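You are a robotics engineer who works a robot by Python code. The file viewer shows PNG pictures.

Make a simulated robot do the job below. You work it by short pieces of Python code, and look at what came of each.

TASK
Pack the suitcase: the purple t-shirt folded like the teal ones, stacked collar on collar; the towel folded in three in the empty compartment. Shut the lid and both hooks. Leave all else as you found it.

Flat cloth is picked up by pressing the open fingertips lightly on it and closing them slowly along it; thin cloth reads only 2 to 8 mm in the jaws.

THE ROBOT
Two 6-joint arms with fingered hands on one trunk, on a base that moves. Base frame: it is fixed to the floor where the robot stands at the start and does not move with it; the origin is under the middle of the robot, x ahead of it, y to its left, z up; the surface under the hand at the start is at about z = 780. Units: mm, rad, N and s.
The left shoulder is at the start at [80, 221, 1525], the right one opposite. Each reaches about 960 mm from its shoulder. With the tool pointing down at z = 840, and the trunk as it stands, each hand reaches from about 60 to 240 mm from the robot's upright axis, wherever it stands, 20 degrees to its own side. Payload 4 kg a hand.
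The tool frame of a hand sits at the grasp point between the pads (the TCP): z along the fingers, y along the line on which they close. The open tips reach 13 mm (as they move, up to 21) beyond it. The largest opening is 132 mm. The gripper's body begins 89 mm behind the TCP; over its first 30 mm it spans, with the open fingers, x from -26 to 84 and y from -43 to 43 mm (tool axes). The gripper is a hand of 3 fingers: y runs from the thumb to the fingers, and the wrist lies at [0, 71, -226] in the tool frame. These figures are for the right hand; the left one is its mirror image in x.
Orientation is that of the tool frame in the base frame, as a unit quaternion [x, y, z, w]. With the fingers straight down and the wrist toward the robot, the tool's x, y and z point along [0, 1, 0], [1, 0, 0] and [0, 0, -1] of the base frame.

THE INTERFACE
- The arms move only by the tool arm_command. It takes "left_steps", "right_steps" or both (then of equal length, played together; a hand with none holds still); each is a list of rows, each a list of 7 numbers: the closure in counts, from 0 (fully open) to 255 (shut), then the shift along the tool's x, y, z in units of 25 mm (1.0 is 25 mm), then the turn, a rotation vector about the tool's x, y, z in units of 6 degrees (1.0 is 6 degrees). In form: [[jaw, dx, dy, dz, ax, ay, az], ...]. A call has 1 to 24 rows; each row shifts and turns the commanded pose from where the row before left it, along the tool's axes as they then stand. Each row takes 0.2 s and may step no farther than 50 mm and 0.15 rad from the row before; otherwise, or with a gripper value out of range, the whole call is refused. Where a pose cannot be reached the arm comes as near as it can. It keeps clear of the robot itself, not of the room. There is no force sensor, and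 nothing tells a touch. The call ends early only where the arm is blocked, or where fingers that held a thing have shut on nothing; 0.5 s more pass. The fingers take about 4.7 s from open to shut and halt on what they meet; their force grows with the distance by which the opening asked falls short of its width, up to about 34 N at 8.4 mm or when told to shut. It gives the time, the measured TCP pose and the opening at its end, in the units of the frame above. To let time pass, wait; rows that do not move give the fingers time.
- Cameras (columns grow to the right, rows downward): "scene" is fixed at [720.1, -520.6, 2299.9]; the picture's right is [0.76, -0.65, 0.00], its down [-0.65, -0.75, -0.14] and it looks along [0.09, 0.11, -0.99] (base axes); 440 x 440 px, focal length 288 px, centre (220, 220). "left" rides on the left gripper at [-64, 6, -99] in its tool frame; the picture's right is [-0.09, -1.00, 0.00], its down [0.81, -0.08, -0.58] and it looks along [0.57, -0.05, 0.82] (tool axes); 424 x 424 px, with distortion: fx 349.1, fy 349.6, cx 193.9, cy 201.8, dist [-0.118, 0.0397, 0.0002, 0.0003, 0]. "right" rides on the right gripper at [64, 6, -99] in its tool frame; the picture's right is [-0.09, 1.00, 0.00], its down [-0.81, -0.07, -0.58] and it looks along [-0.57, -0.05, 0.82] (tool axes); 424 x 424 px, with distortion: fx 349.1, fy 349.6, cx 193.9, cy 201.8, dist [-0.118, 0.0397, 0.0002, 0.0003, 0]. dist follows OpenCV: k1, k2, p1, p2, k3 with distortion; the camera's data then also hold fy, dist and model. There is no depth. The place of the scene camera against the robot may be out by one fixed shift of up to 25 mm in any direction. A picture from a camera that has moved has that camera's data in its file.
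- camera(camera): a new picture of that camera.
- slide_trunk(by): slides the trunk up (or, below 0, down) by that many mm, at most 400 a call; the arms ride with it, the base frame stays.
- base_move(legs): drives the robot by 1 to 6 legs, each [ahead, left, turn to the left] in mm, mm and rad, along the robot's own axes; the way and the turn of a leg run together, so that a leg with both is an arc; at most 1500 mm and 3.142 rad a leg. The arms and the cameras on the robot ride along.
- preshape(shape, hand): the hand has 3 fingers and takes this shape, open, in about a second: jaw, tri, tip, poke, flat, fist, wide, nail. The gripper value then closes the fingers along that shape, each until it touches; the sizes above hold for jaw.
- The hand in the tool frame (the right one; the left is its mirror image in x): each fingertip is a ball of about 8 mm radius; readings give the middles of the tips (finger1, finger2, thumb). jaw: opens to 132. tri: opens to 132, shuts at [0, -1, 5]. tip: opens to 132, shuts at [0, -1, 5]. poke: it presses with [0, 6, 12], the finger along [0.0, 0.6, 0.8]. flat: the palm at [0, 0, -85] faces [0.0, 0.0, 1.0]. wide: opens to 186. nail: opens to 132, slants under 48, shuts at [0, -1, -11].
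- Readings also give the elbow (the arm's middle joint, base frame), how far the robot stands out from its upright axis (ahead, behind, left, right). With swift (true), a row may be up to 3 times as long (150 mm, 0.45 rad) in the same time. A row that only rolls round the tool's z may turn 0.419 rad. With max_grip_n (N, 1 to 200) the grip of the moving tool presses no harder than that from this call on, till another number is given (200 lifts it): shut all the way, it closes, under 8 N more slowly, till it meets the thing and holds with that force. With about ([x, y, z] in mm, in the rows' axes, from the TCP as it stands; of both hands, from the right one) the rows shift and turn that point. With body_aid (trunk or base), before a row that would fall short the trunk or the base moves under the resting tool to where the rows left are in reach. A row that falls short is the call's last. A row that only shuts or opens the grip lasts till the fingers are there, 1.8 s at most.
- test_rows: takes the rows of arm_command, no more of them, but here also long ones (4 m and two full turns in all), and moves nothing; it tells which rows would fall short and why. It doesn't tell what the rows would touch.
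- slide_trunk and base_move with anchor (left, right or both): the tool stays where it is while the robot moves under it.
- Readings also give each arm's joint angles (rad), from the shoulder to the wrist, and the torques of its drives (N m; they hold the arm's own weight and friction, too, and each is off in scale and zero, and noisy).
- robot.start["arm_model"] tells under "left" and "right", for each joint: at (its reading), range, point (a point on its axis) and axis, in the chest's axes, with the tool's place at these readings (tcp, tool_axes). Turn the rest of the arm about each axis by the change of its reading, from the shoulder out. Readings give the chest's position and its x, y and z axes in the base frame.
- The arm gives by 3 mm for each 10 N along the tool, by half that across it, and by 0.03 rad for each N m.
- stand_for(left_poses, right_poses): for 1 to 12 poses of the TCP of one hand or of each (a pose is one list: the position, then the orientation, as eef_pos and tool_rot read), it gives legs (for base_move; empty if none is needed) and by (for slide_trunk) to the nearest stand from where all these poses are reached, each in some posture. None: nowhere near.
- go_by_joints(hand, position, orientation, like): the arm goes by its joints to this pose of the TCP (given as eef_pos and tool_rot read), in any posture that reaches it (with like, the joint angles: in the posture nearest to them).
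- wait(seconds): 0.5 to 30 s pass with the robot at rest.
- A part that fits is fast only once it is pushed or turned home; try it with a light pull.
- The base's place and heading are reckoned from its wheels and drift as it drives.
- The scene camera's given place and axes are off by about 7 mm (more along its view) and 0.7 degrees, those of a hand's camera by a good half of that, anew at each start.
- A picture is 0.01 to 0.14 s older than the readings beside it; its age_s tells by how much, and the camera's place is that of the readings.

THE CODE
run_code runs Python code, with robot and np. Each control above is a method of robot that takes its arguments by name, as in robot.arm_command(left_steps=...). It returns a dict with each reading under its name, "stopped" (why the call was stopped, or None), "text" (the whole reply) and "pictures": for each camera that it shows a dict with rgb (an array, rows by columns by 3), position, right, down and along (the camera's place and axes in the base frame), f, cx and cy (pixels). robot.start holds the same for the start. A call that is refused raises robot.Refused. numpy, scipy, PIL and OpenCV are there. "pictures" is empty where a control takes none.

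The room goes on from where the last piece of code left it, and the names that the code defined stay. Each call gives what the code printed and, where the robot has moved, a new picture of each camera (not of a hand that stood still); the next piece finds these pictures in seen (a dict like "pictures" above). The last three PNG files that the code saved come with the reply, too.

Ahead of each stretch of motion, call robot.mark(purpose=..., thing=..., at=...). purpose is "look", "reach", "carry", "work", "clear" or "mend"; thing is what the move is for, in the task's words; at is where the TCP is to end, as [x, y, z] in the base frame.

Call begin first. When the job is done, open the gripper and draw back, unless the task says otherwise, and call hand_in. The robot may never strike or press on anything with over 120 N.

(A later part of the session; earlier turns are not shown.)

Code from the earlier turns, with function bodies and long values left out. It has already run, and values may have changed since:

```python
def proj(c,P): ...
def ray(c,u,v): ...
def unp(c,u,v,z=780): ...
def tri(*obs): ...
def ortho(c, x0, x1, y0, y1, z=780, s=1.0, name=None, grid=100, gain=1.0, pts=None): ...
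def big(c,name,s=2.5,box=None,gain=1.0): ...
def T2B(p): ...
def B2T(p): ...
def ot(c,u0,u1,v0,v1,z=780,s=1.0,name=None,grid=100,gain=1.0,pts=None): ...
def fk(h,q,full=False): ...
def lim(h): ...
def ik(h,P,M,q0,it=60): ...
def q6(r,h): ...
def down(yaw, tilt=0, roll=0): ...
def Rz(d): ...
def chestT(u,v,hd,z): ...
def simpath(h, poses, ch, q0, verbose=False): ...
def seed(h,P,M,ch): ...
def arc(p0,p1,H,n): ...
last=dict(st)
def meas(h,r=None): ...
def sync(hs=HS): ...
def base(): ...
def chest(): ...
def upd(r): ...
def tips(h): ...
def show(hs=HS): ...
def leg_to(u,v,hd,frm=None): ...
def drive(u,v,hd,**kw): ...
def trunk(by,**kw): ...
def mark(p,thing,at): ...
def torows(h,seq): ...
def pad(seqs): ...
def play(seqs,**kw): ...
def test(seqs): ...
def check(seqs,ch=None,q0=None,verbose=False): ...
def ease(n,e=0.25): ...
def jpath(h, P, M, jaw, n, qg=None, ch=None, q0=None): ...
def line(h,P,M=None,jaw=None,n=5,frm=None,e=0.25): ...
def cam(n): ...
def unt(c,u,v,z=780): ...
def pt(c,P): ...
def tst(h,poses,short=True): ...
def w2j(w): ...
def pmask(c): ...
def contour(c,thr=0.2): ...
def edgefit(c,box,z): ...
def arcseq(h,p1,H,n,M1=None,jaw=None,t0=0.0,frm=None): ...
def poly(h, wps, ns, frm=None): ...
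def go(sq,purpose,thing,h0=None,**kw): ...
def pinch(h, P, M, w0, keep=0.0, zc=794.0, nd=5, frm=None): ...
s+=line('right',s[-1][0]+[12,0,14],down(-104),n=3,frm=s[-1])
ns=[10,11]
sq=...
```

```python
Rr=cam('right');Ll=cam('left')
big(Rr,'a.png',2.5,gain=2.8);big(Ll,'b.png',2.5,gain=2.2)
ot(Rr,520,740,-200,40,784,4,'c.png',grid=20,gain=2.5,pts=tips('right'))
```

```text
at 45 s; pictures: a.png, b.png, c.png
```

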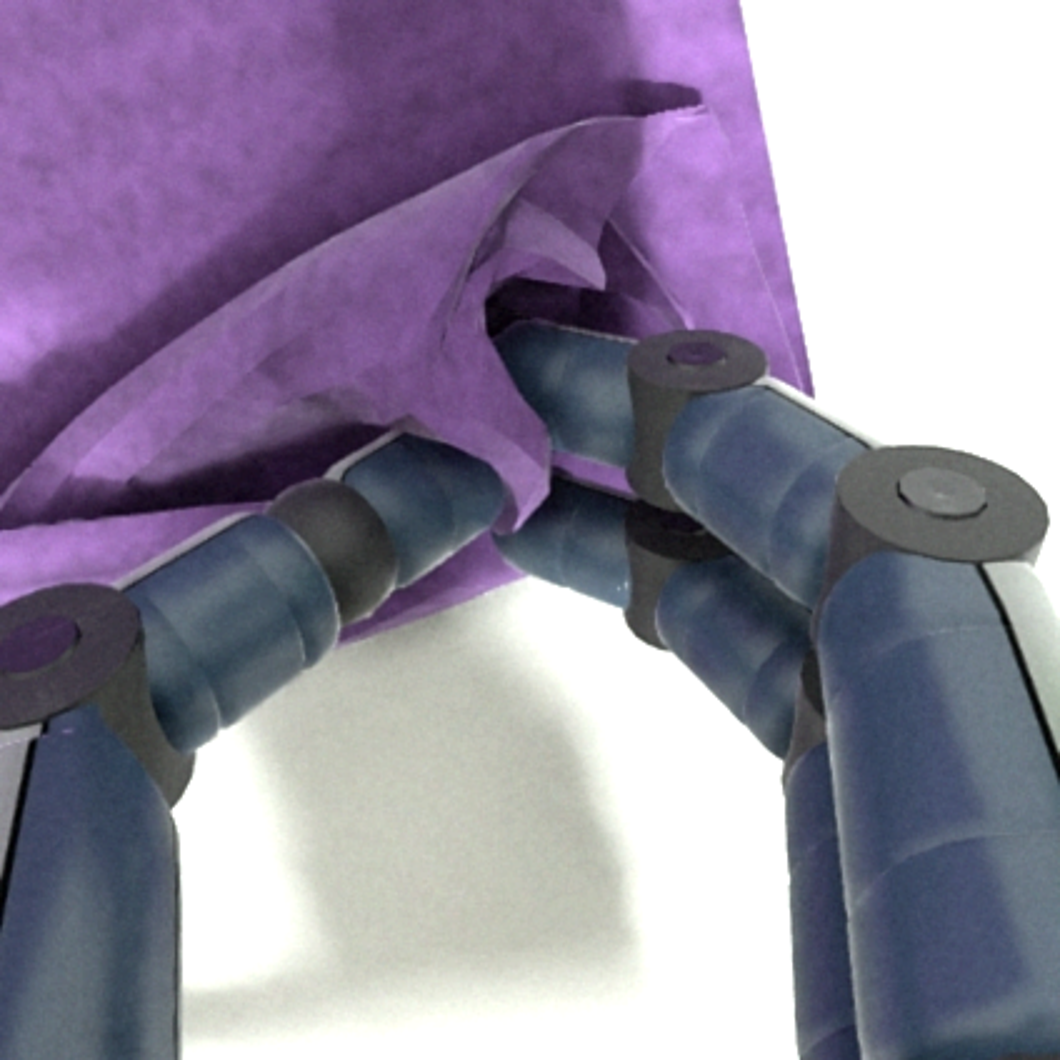

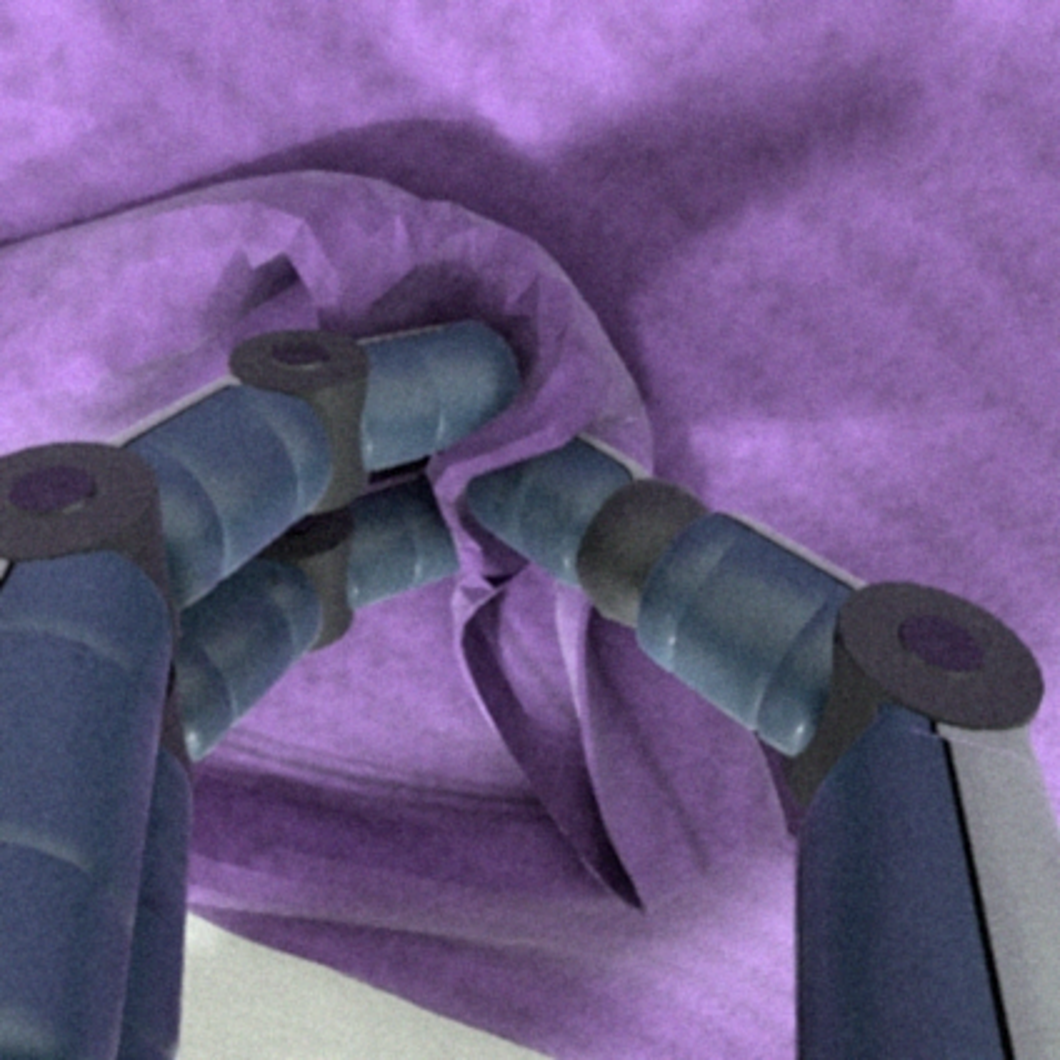

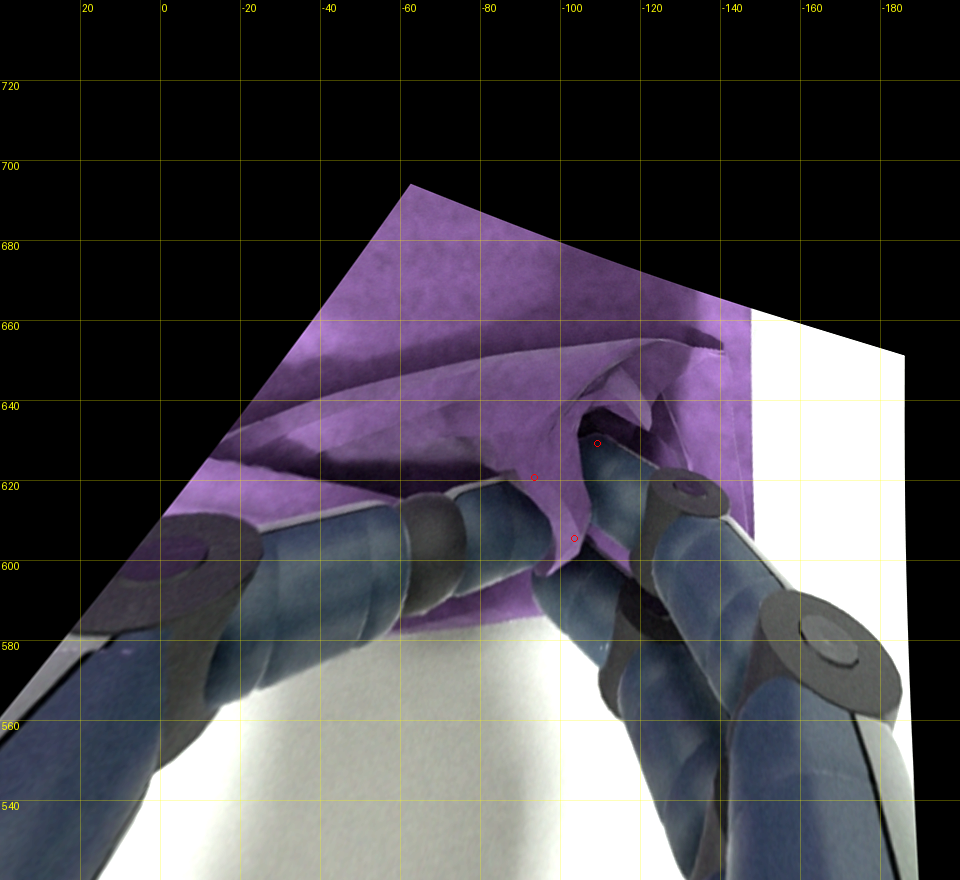

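```python
ns=[8,8]
sq={'left':poly('left',[((560,362,975),down(140),None),((402,362,832),down(120),None)],ns),
    'right':poly('right',[((560,-90,880),down(-118),None),((442,-104,802),down(-100),None)],ns)}
sq['right']+=line('right',sq['right'][-1][0],None,w2j(28),4,frm=sq['right'][-1],e=0)
sq['right']+=line('right',(446,-112,822),down(-112),w2j(28),3,frm=sq['right'][-1],e=0)
sq['right']+=line('right',(455,-120,835),down(-170),w2j(28),9,frm=sq['right'][-1],e=0.1)
check(sq)
if go(sq,'mend','purple t-shirt','right'):
    ot(cam('scene'),250,1150,-250,700,780,1.2,'o.png',gain=1.3)
    ot(cam('right'),380,620,-200,40,782,3,'a.png',grid=20,gain=1.5,pts=tips('right'))
```

```text
left n 16 err 0.0 margin 0.16 elbow z 945 maxdq 0.16 step 34 mm 0.051 rad qend [ 0.17 -0.31  2.3   0.66 -1.69  2.09]
right n 32 err 0.2 margin 0.06 elbow z 944 maxdq 0.13 step 21 mm 0.122 rad qend [ 0.27 -0.25  2.26  0.28 -1.37  2.74]
t 52.8 base [ 42.58 155.06   0.58] chest z 1321.2
left P [402.14 362.16 830.8 ] cmd-P [-0.14 -0.16  1.2 ] z [-0.  0. -1.] yaw 120.3 w 9.4 jaw 255
   tips [[-11.7, 4.1, 2.6], [12.5, 7.0, 3.2], [-0.1, -4.5, -1.3]] q [ 0.16 -0.32  2.3   0.65 -1.68  2.1 ] tq [ 0.54  3.3   8.64  0.39  0.32 -0.05]
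right P [ 454.19 -120.87  835.4 ] cmd-P [ 0.81  0.87 -0.4 ] z [-0. -0. -1.] yaw -170.1 w 28.3 jaw 202
   tips [[12.4, 22.2, 5.2], [-12.5, 22.5, 4.7], [-0.6, -23.0, 3.6]] q [ 0.28 -0.25  2.27  0.28 -1.38  2.74] tq [ 0.24  4.02  7.29  0.16  0.67 -0.16]
at 53 s; pictures: scene, right, left, o.png, a.png
```

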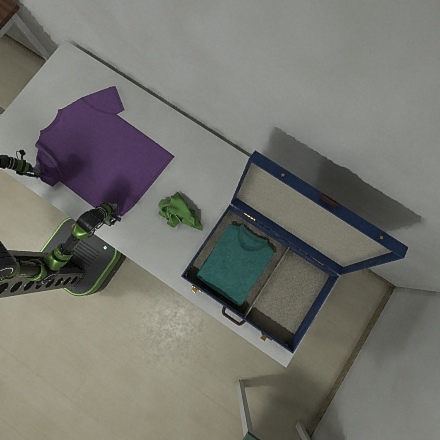

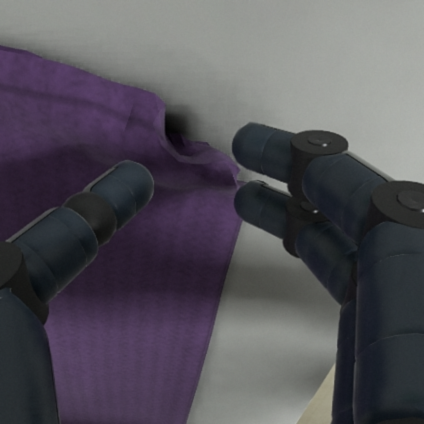

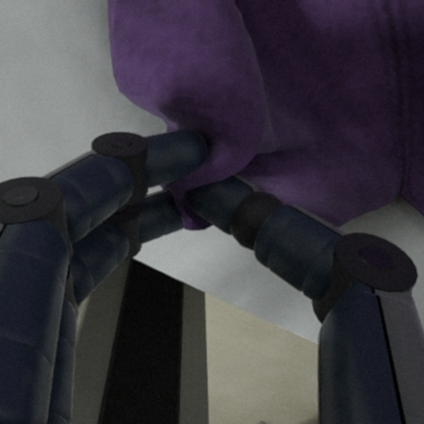

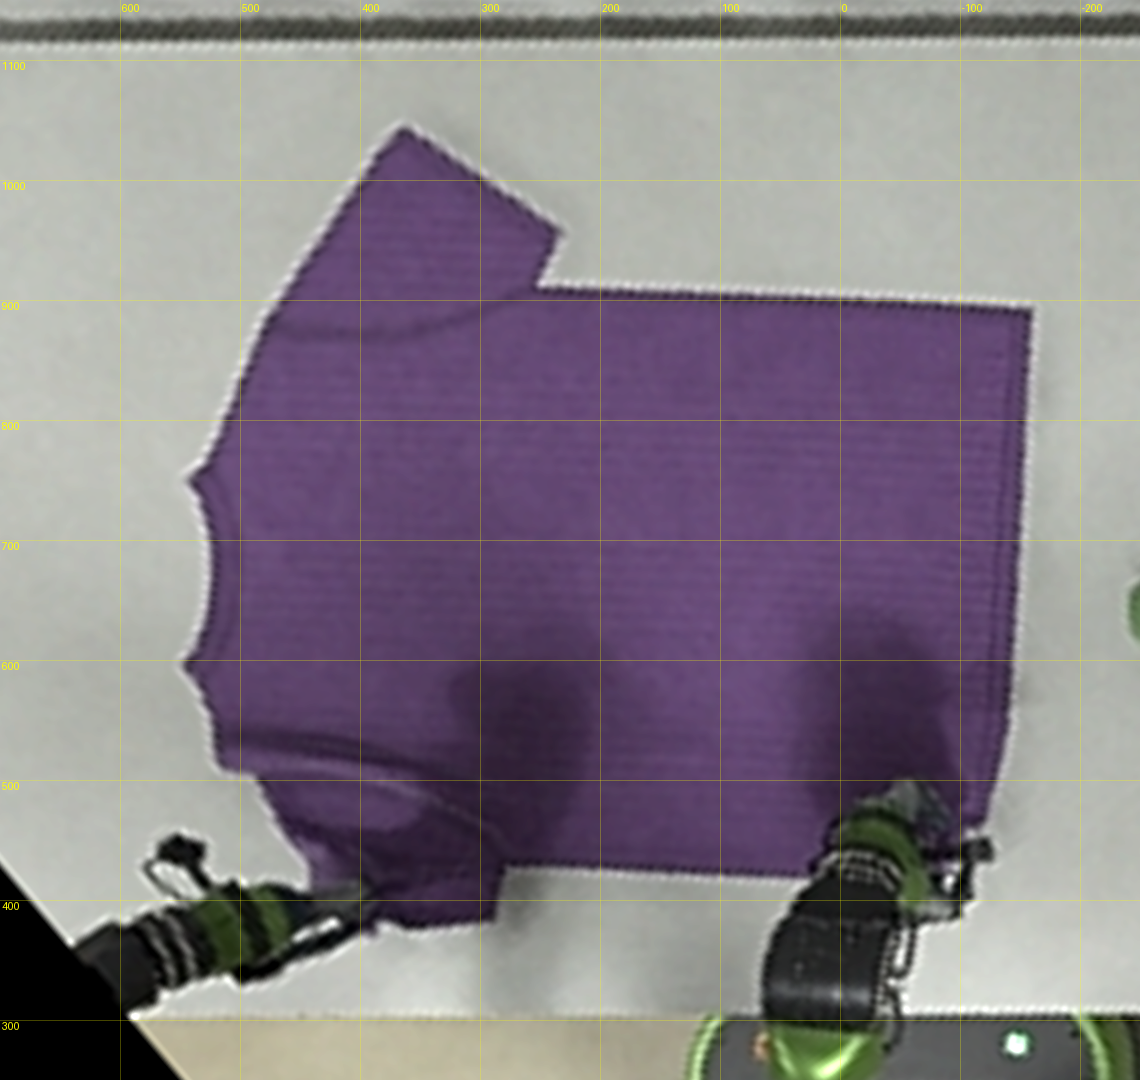

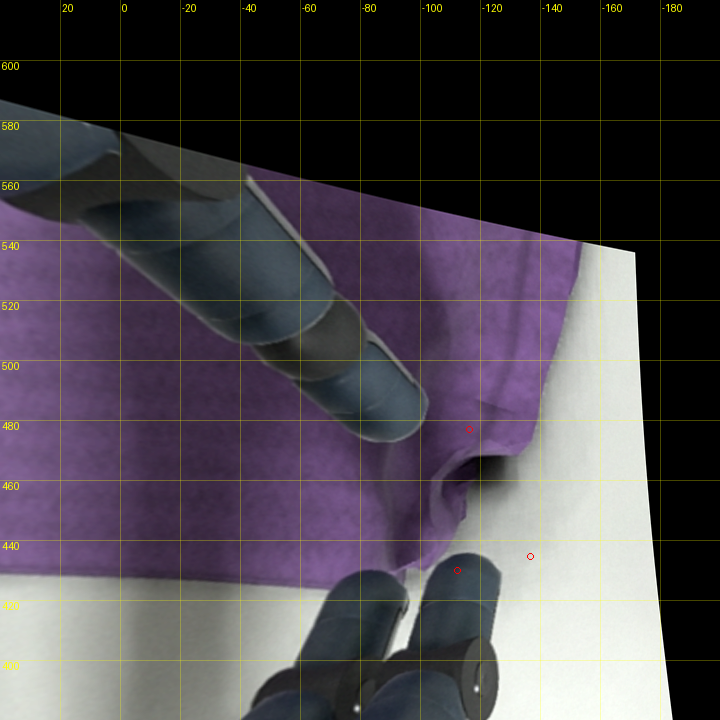

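```python
Rr=cam('right')
big(Rr,'a.png',6,box=(100,60,290,260),gain=2.2)
```

```text
at 53 s; pictures: a.png
```

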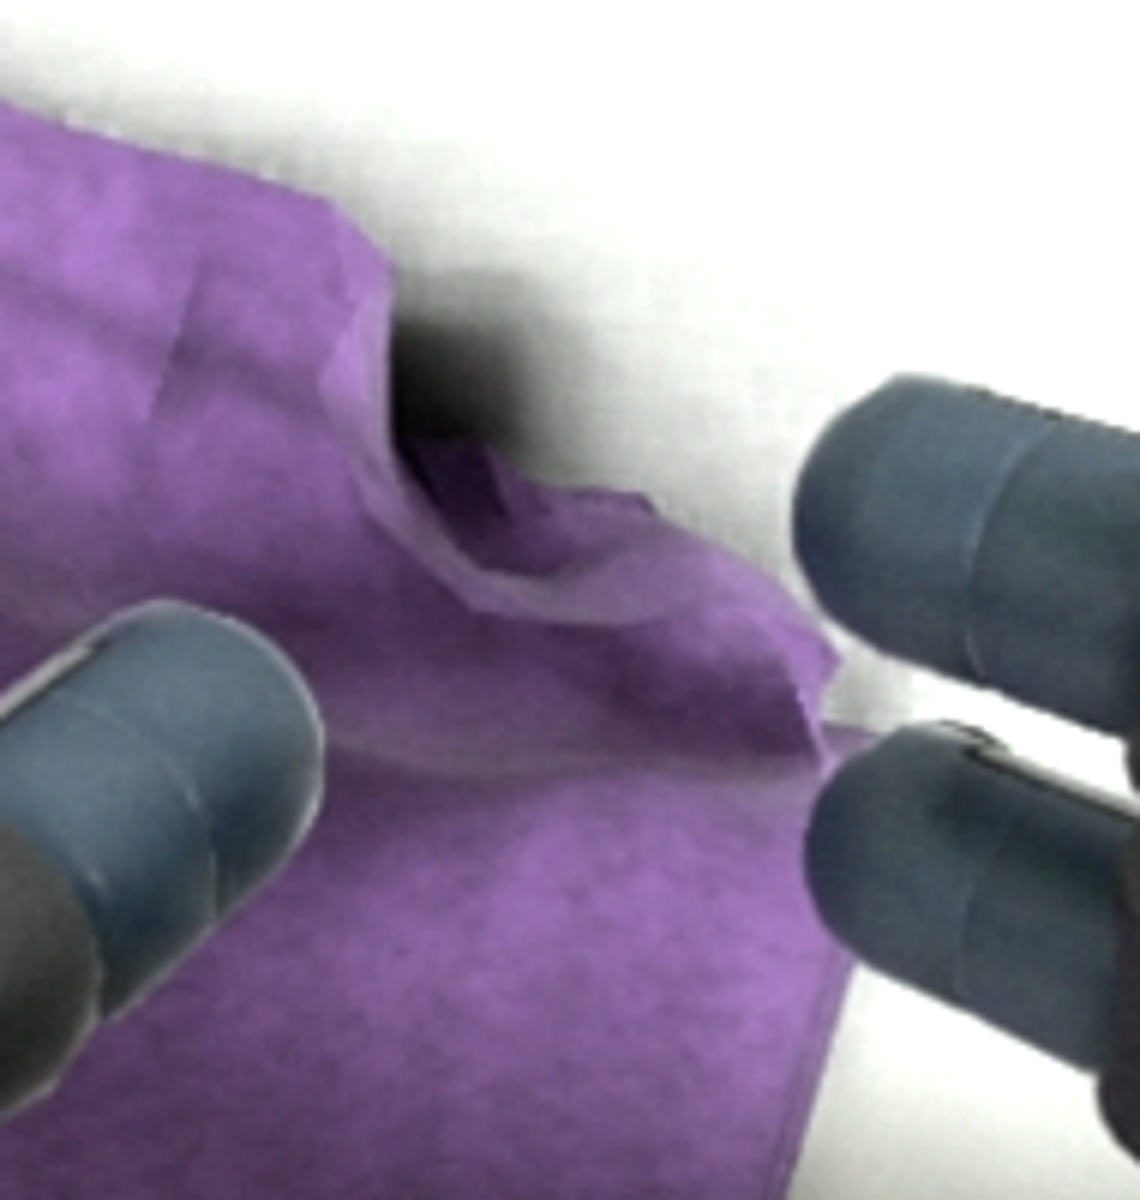

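```python
s=pinch('right',(437,-97),down(-172),27,keep=1,nd=4)
s+=line('right',s[-1][0]+[14,0,18],n=3,frm=s[-1])
check({'right':s})
if go({'right':s},'mend','purple t-shirt'):
    ot(cam('scene'),250,1150,-250,700,780,1.2,'o.png',gain=1.3)
    big(cam('right'),'a.png',2,gain=2)
```

```text
right n 16 err 0.2 margin 0.15 elbow z 949 maxdq 0.05 step 16 mm 0.011 rad qend [ 0.16 -0.26  2.2   0.19 -1.27  2.86]
t 56.5 base [ 42.58 155.06   0.58] chest z 1321.2
right P [461.79 -95.99 812.  ] cmd-P [1.24 0.68 0.  ] z [-0.  0. -1.] yaw -171.7 w 14.8 jaw 255
   tips [[12.0, 10.4, 1.1], [-11.6, 9.2, 2.9], [0.5, -7.8, -1.8]] q [ 0.18 -0.27  2.21  0.21 -1.27  2.84] tq [-0.82  4.1   7.3   0.03  0.56 -0.18]
at 57 s; pictures: scene, right, o.png, a.png
```

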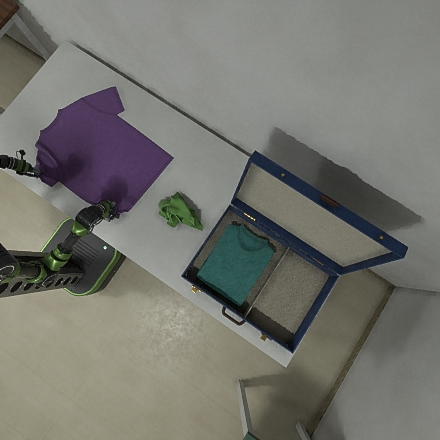

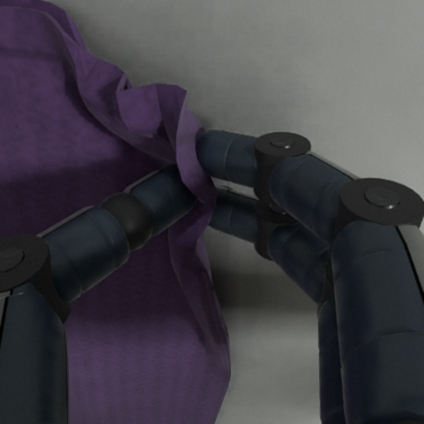

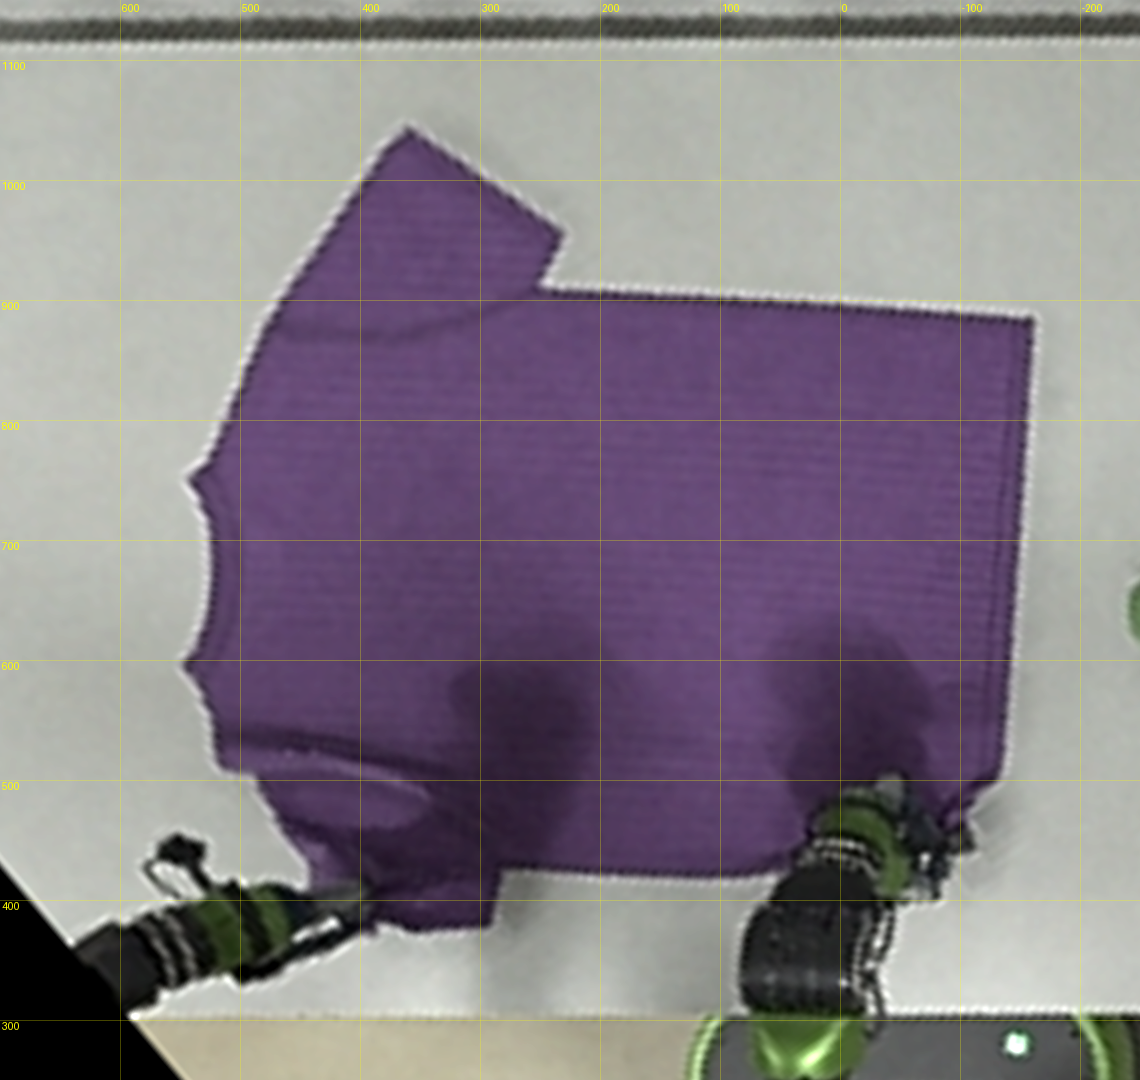

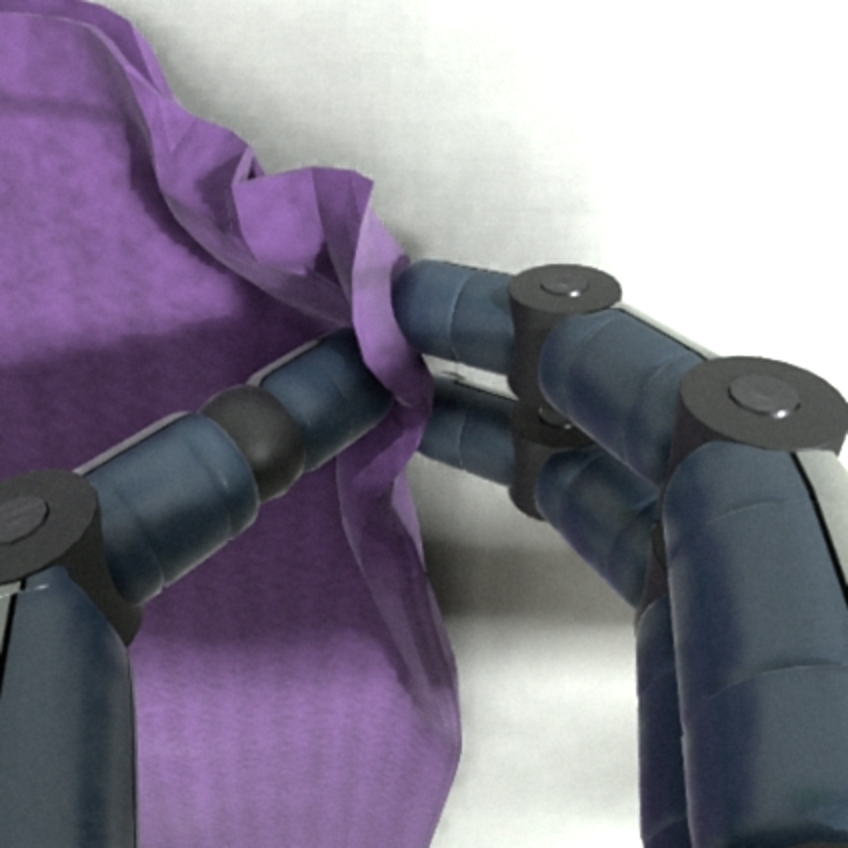

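```python
ns=[9,10]
sq={'left':poly('left',[((528,352,958),down(140),None),((690,345,803),down(124),None)],ns),
    'right':poly('right',[((512,-100,849),None,None),((561,-104,800),None,None)],ns)}
check(sq)
if go(sq,'work','purple t-shirt'):
    ot(cam('scene'),250,1150,-250,700,780,1.2,'o.png',gain=1.3)
    big(cam('right'),'a.png',2,gain=2)
```

```text
left n 19 err 0.2 margin 0.19 elbow z 945 maxdq 0.12 step 27 mm 0.046 rad qend [ 0.04  0.43  1.35  0.59 -1.4   2.13]
right n 19 err 0.1 margin 0.11 elbow z 944 maxdq 0.03 step 8 mm 0.000 rad qend [ 0.14 -0.    1.92  0.18 -1.24  2.87]
t 60.9 base [ 42.58 155.06   0.58] chest z 1321.2
left P [690.52 345.76 801.1 ] cmd-P [-0.52 -0.76  1.9 ] z [-0.  0. -1.] yaw 124.2 w 9.4 jaw 255
   tips [[-11.7, 4.1, 2.6], [12.5, 7.0, 3.2], [-0.1, -4.5, -1.3]] q [ 0.04  0.41  1.37  0.59 -1.4   2.14] tq [ 0.35 19.38  8.67  0.31  0.53 -0.16]
right P [ 559.79 -104.65  800.1 ] cmd-P [ 1.21  0.65 -0.1 ] z [ 0.  0. -1.] yaw -171.7 w 14.6 jaw 255
   tips [[12.0, 10.4, 1.1], [-11.6, 9.2, 2.9], [0.5, -7.8, -1.8]] q [ 0.15 -0.02  1.94  0.2  -1.24  2.85] tq [-0.56  8.79  7.25  0.08  0.79 -0.13]
at 61 s; pictures: scene, right, left, o.png, a.png
```

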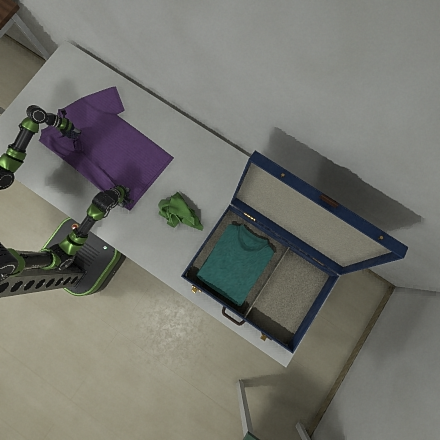

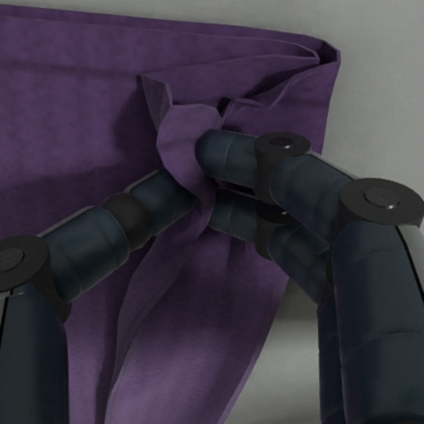

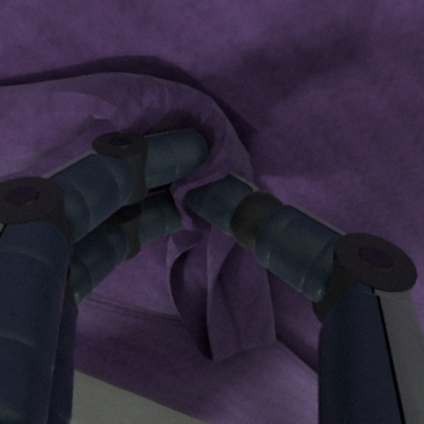

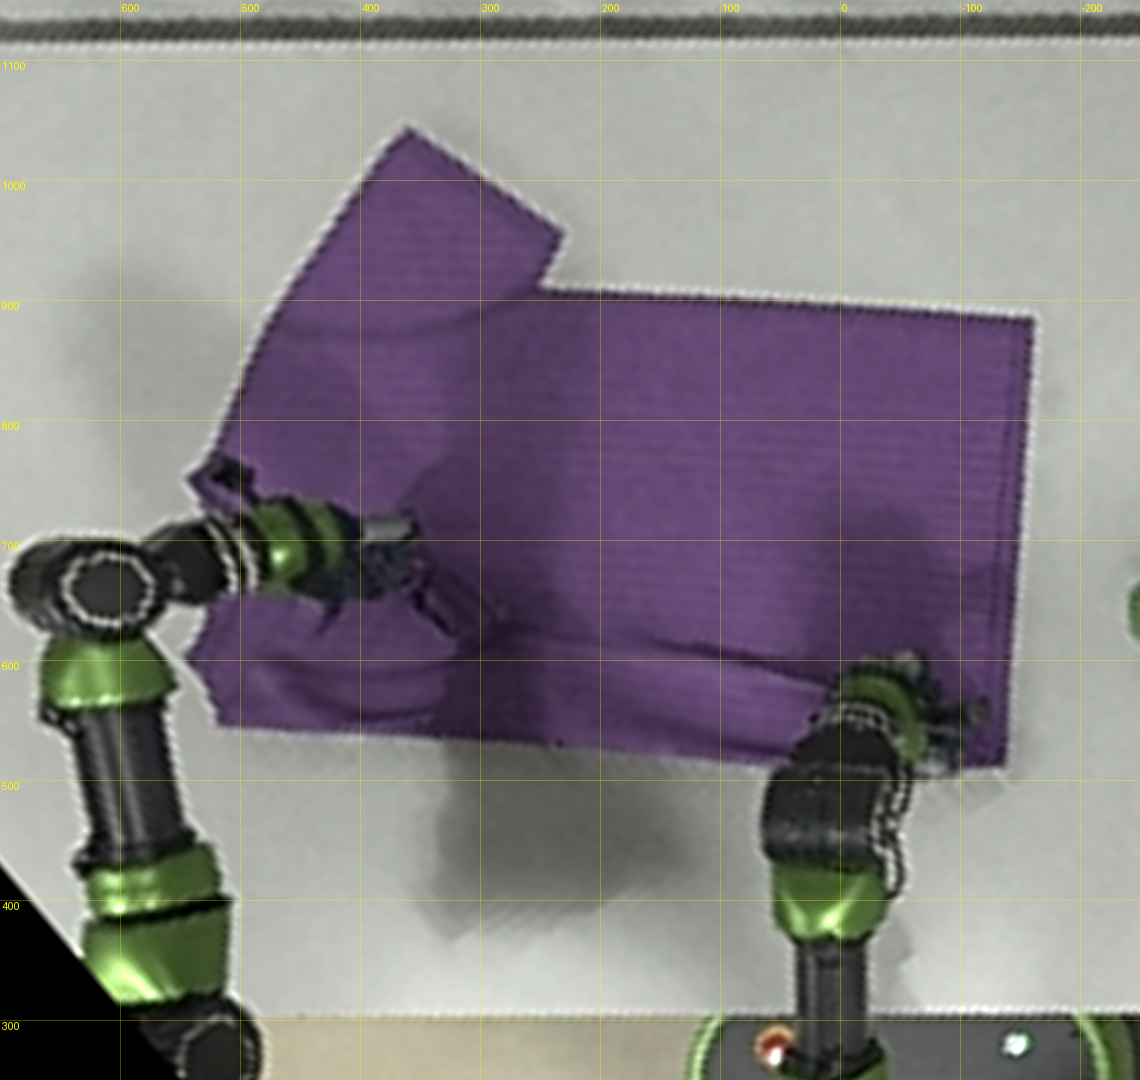

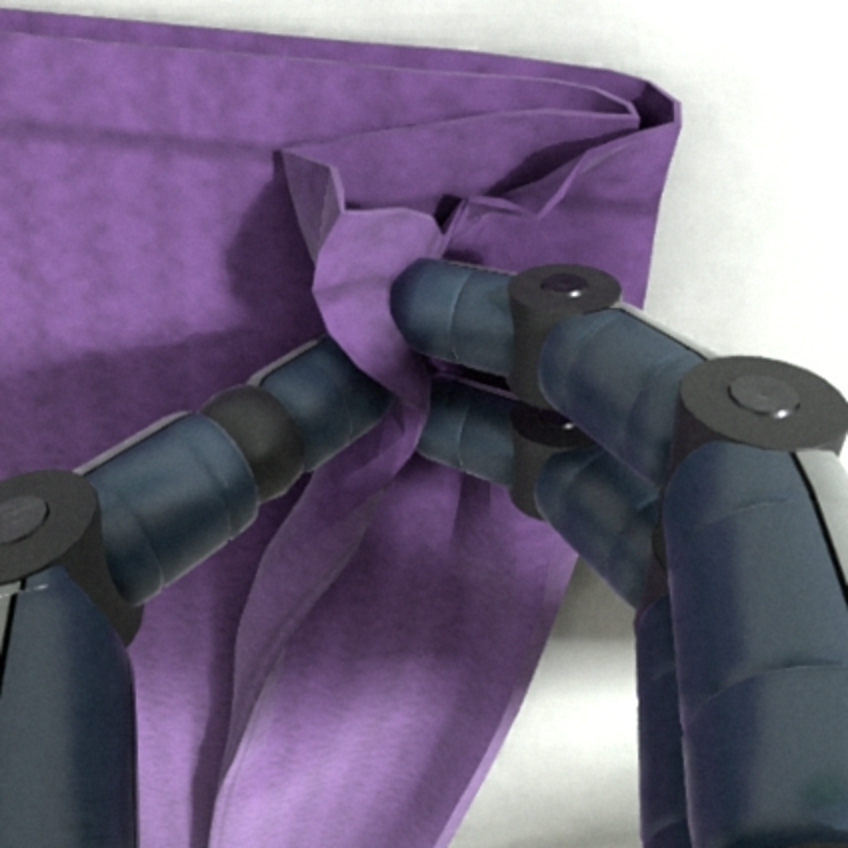

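```python
a=line('left',(708,344,801),None,None,3);b=line('right',(567,-106,799),None,None,3)
a+=line('left',(716,344,801),None,w2j(30),6,frm=a[-1],e=0);b+=line('right',(581,-105,799),None,w2j(28),6,frm=b[-1],e=0)
a+=line('left',(740,344,850),down(150),None,5,frm=a[-1]);b+=line('right',(605,-100,850),None,None,5,frm=b[-1])
sq={'left':a,'right':b};check(sq)
if go(sq,'clear','purple t-shirt'):
    ot(cam('scene'),250,1150,-250,700,780,1.2,'o.png',gain=1.3)
ch=chestT(255,70,0,1300)
for h,pts in [('left',[((1028,343,795),170),((804,332,990),170),((604,322,803),140)]),('right',[((872,-160,795),-178),((785,-155,870),-178),((715,-152,803),-178)])]:
    ps=[(p,down(y)) for p,y in pts]
    simpath(h,ps,ch,q6(last,h),True)
```

```text
left n 14 err 0.2 margin 0.39 elbow z 998 maxdq 0.13 step 14 mm 0.112 rad qend [-0.01  0.52  1.33  0.35 -1.25  2.61]
right n 14 err 0.1 margin 0.09 elbow z 946 maxdq 0.03 step 14 mm 0.000 rad qend [ 0.12  0.14  1.89  0.16 -1.36  2.91]
t 64.4 base [ 42.58 155.06   0.58] chest z 1321.2
left P [740.21 344.97 847.4 ] cmd-P [-0.21 -0.97  2.6 ] z [-0. -0. -1.] yaw 150.0 w 29.8 jaw 198
   tips [[-11.9, 22.5, 5.3], [12.0, 22.5, 6.5], [-0.2, -24.0, 3.7]] q [-0.01  0.51  1.35  0.34 -1.25  2.62] tq [ 0.56 21.64  9.02  0.15  0.49 -0.08]
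right P [ 604.01 -101.49  850.  ] cmd-P [0.99 1.49 0.  ] z [ 0.  0. -1.] yaw -171.7 w 27.6 jaw 202
   tips [[12.8, 22.2, 4.8], [-12.1, 21.6, 5.3], [-0.1, -22.8, 3.9]] q [ 0.13  0.13  1.92  0.18 -1.36  2.9 ] tq [-0.31 11.38  7.44  0.13  0.65 -0.19]
l [1028  343  795] e0.1 m0.22 el [ 618.  319. 1060.] q [ 0.11  0.77  0.79  0.23 -0.9   2.78] dq0.56
l [804 332 990] e0.0 m0.05 el [500. 312. 965.] q [ 0.14  0.37  2.12  0.21 -1.82  2.95] dq1.33
l [604 322 803] e0.0 m0.25 el [238. 255. 937.] q [ 0.35 -0.37  2.32  0.59 -1.55  2.21] dq0.74
r [ 872 -160  795] e18.1 m0.00 el [ 465. -155.  948.] q [ 0.02  0.26  1.63  0.04 -1.2   3.  ] dq0.29
r [ 785 -155  870] e22.0 m0.00 el [ 412. -154.  932.] q [ 0.01  0.11  2.06  0.03 -1.48  3.  ] dq0.43
r [ 715 -152  803] e22.2 m0.00 el [ 317. -153.  923.] q [ 0.01 -0.14  2.13  0.03 -1.3   3.  ] dq0.25
at 64 s; pictures: scene, right, left, o.png
```

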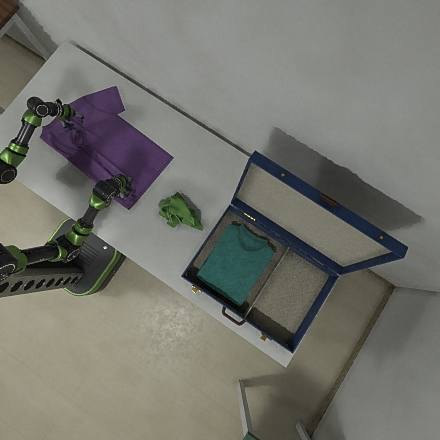

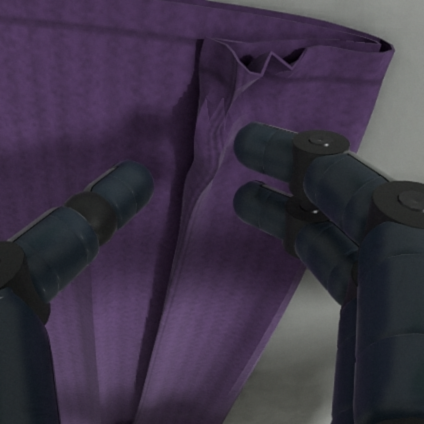

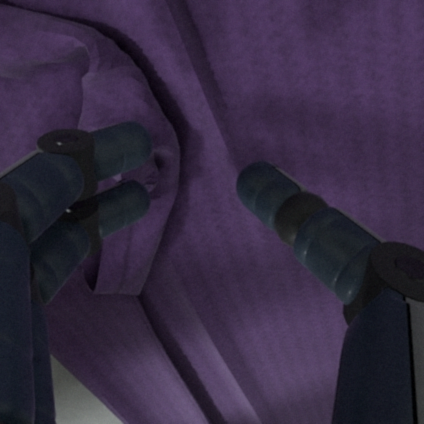

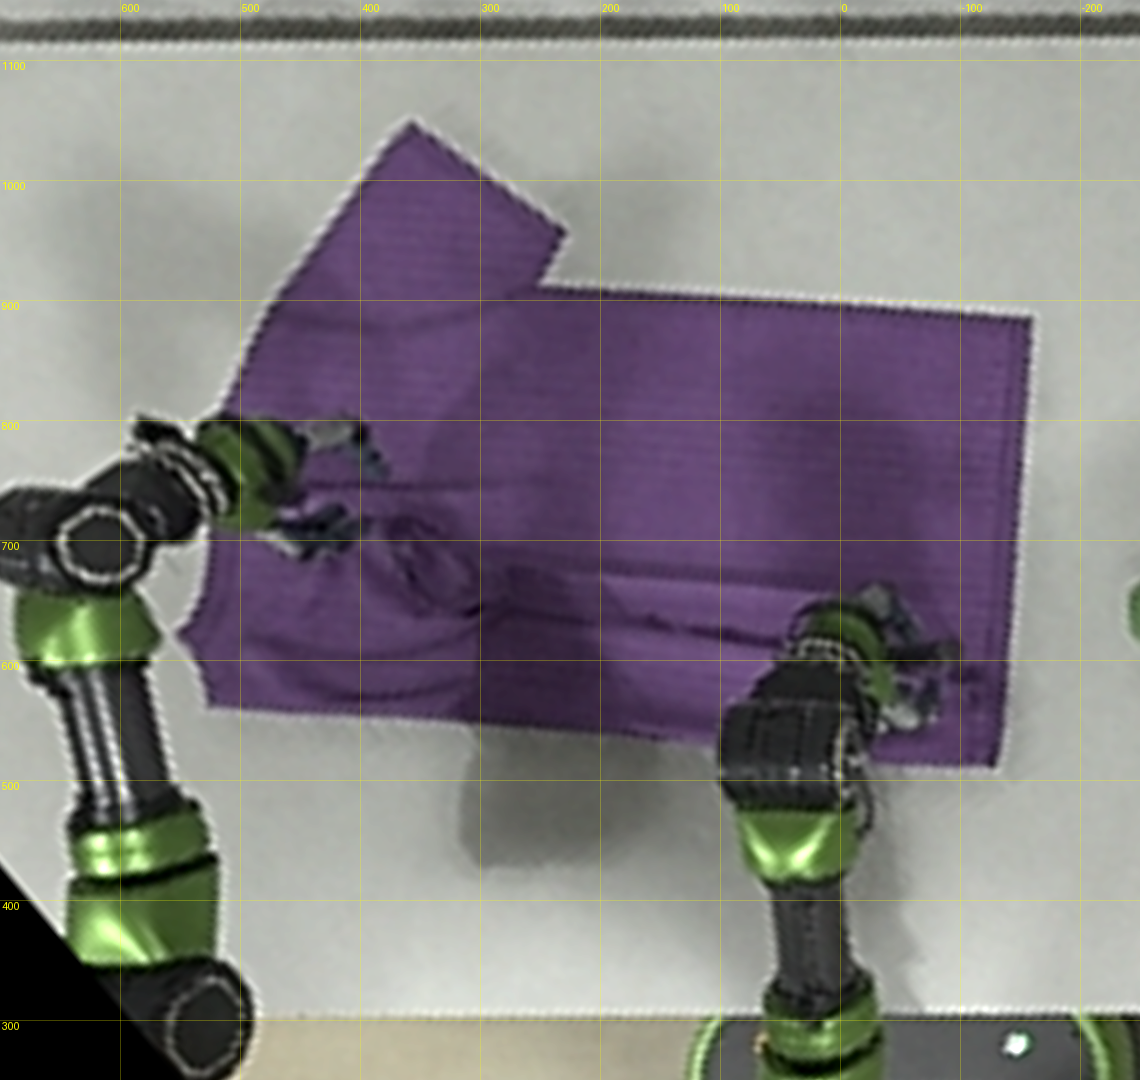

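```python
mark('reach','purple t-shirt',(1015,345,845))
drive(250,95,-3);show([])
sq={'left':line('left',(1012,343,845),down(170),w2j(28),7),'right':line('right',(868,-152,840),down(-174),w2j(28),7)}
check(sq)
if go(sq,'reach','purple t-shirt'):
    ot(cam('scene'),250,1150,-250,700,780,1.2,'o.png',gain=1.3)
    ot(cam('right'),760,1000,-260,-20,782,3,'a.png',grid=20,gain=1.5,pts=tips('right'))
    ot(cam('left'),900,1140,220,460,782,3,'b.png',grid=20,gain=1.5,pts=tips('left'))
```

```text
t 67.0 base [247.14  95.9   -2.74] chest z 1321.2
left n 7 err 0.1 margin 0.14 elbow z 1017 maxdq 0.06 step 20 mm 0.072 rad qend [ 0.12  0.68  1.04  0.18 -1.05  2.86]
right n 7 err 0.2 margin 0.03 elbow z 956 maxdq 0.05 step 16 mm 0.005 rad qend [ 0.02  0.32  1.63  0.11 -1.25  2.98]
t 68.9 base [247.05  95.93  -2.74] chest z 1321.2
left P [1012.24  342.9   844.9 ] cmd-P [-0.24  0.1   0.1 ] z [ 0.  0. -1.] yaw 170.1 w 27.2 jaw 202
   tips [[-11.9, 21.3, 4.2], [12.4, 22.0, 4.6], [0.2, -23.4, 3.9]] q [ 0.11  0.67  1.08  0.17 -1.07  2.87] tq [ 0.86 24.58  9.37  0.11  0.69 -0.07]
right P [ 868.35 -151.61  840.1 ] cmd-P [-0.35 -0.39 -0.1 ] z [-0.  0. -1.] yaw -174.0 w 27.6 jaw 202
   tips [[12.8, 22.2, 4.8], [-12.1, 21.6, 5.3], [-0.1, -22.8, 3.9]] q [ 0.02  0.31  1.64  0.12 -1.26  2.97] tq [-0.54 14.85  6.93  0.21  0.74 -0.14]
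at 69 s; pictures: scene, right, left, o.png, a.png, b.png
```

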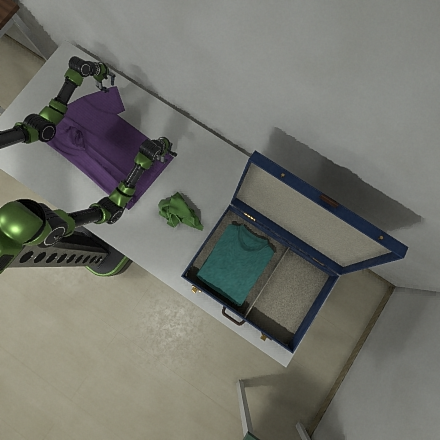

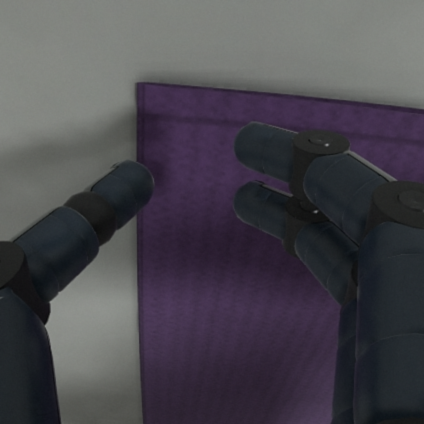

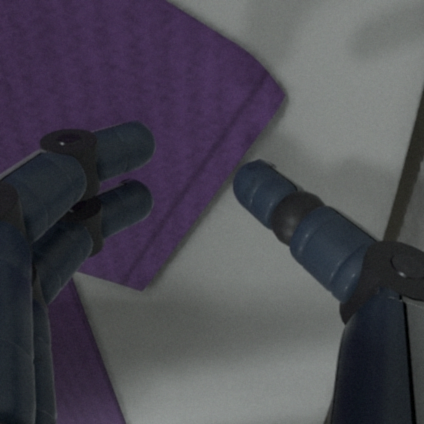

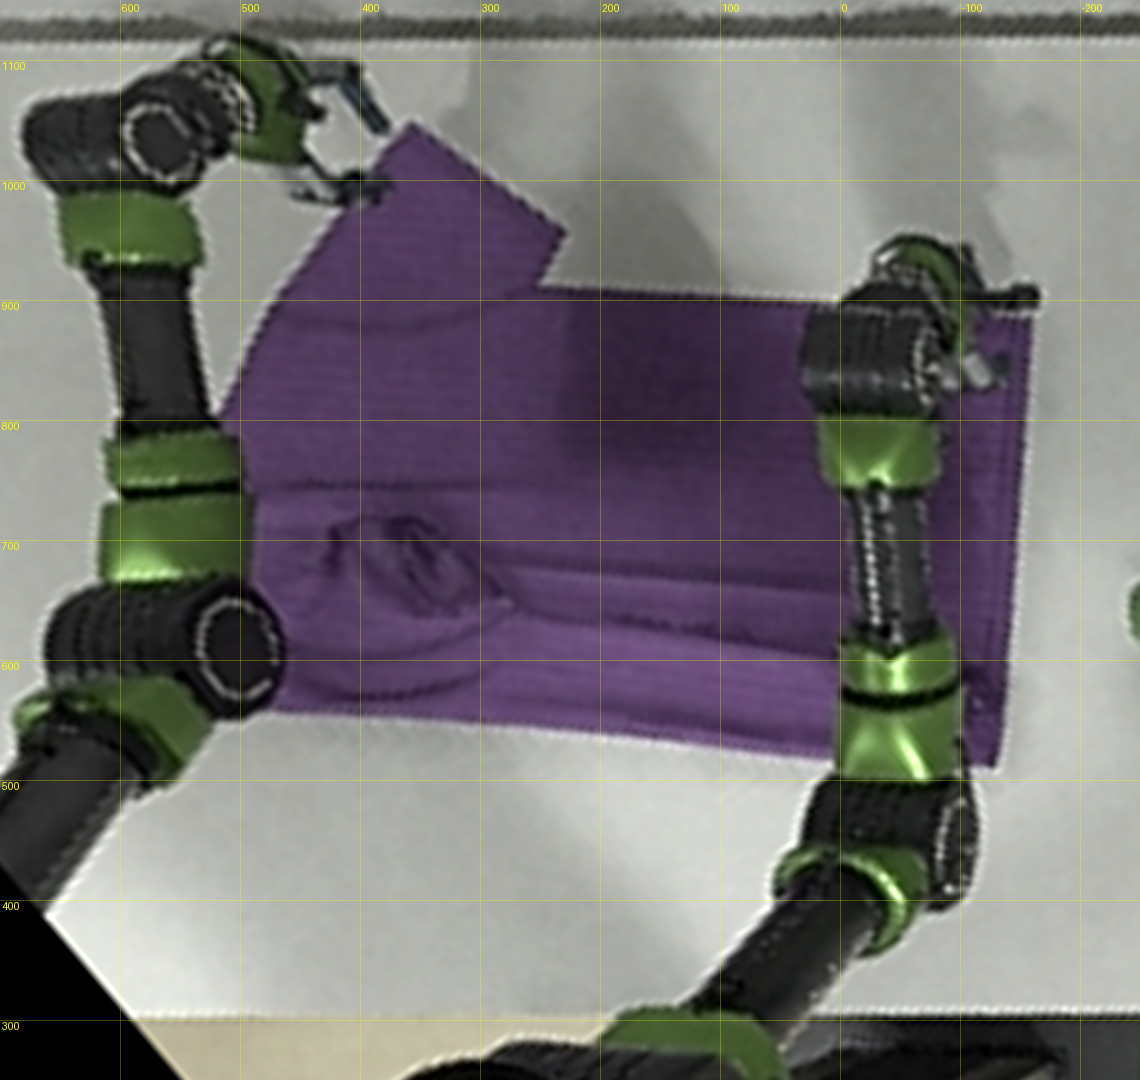

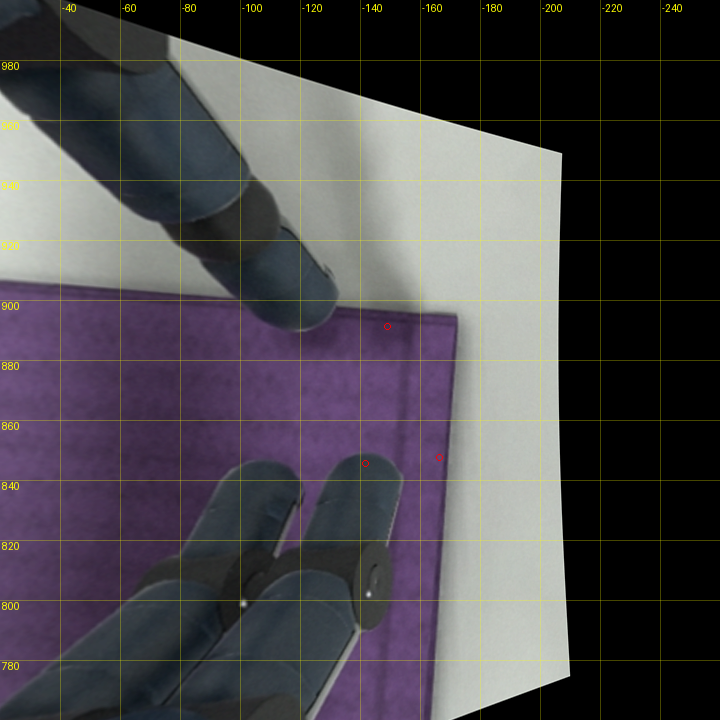

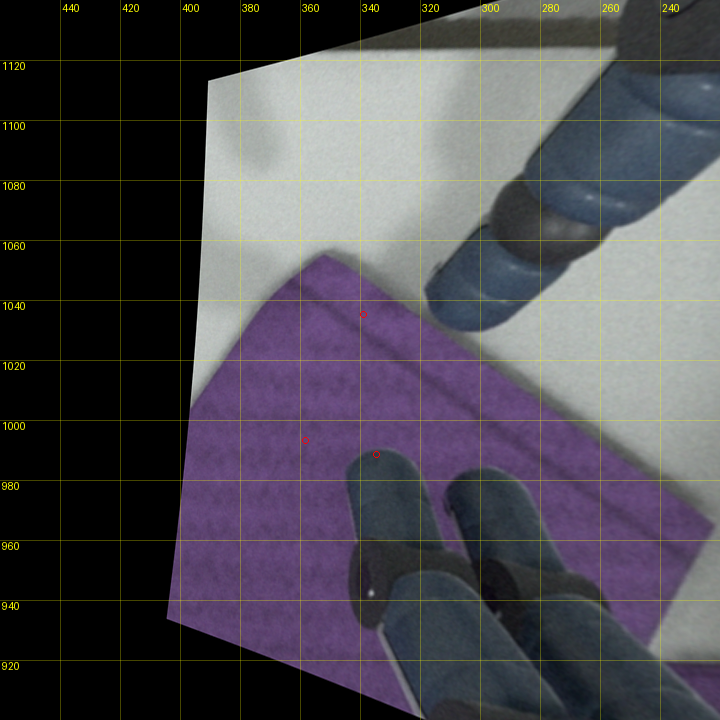

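```python
a=pinch('left',(1021,349),down(172),28,keep=0.6,nd=4);b=pinch('right',(869,-148),down(-174),28,keep=0,nd=4)
a+=line('left',a[-1][0]+[-8,0,22],n=3,frm=a[-1]);b+=line('right',b[-1][0]+[-10,0,18],n=3,frm=b[-1])
sq={'left':a,'right':b};check(sq)
if go(sq,'reach','purple t-shirt'):
    ot(cam('scene'),250,1150,-250,700,780,1.2,'o.png',gain=1.3)
```

```text
left n 16 err 0.2 margin 0.12 elbow z 1055 maxdq 0.07 step 16 mm 0.011 rad qend [ 0.12  0.71  0.91  0.17 -0.94  2.88]
right n 16 err 0.2 margin 0.03 elbow z 970 maxdq 0.04 step 14 mm 0.000 rad qend [ 0.01  0.27  1.61  0.11 -1.19  2.97]
t 72.6 base [247.05  95.93  -2.74] chest z 1321.2
left P [1021.28  348.45  815.7 ] cmd-P [-0.8 -0.5  0.3] z [-0. -0. -1.] yaw 172.1 w 10.1 jaw 255
   tips [[-12.0, 7.6, 2.7], [11.9, 5.8, 2.2], [-0.2, -3.9, -0.9]] q [ 0.12  0.7   0.94  0.17 -0.95  2.88] tq [ 0.47 25.38  9.52  0.07  0.53 -0.07]
right P [ 859.48 -147.99  811.5 ] cmd-P [-0.48 -0.01  0.5 ] z [-0.  0. -1.] yaw -174.0 w 10.9 jaw 255
   tips [[11.6, 7.2, 1.6], [-12.0, 7.9, 2.5], [0.2, -2.8, -1.8]] q [ 0.02  0.27  1.62  0.12 -1.2   2.97] tq [ 0.66 13.73  6.92  0.03  0.58 -0.18]
at 73 s; pictures: scene, right, left, o.png
```

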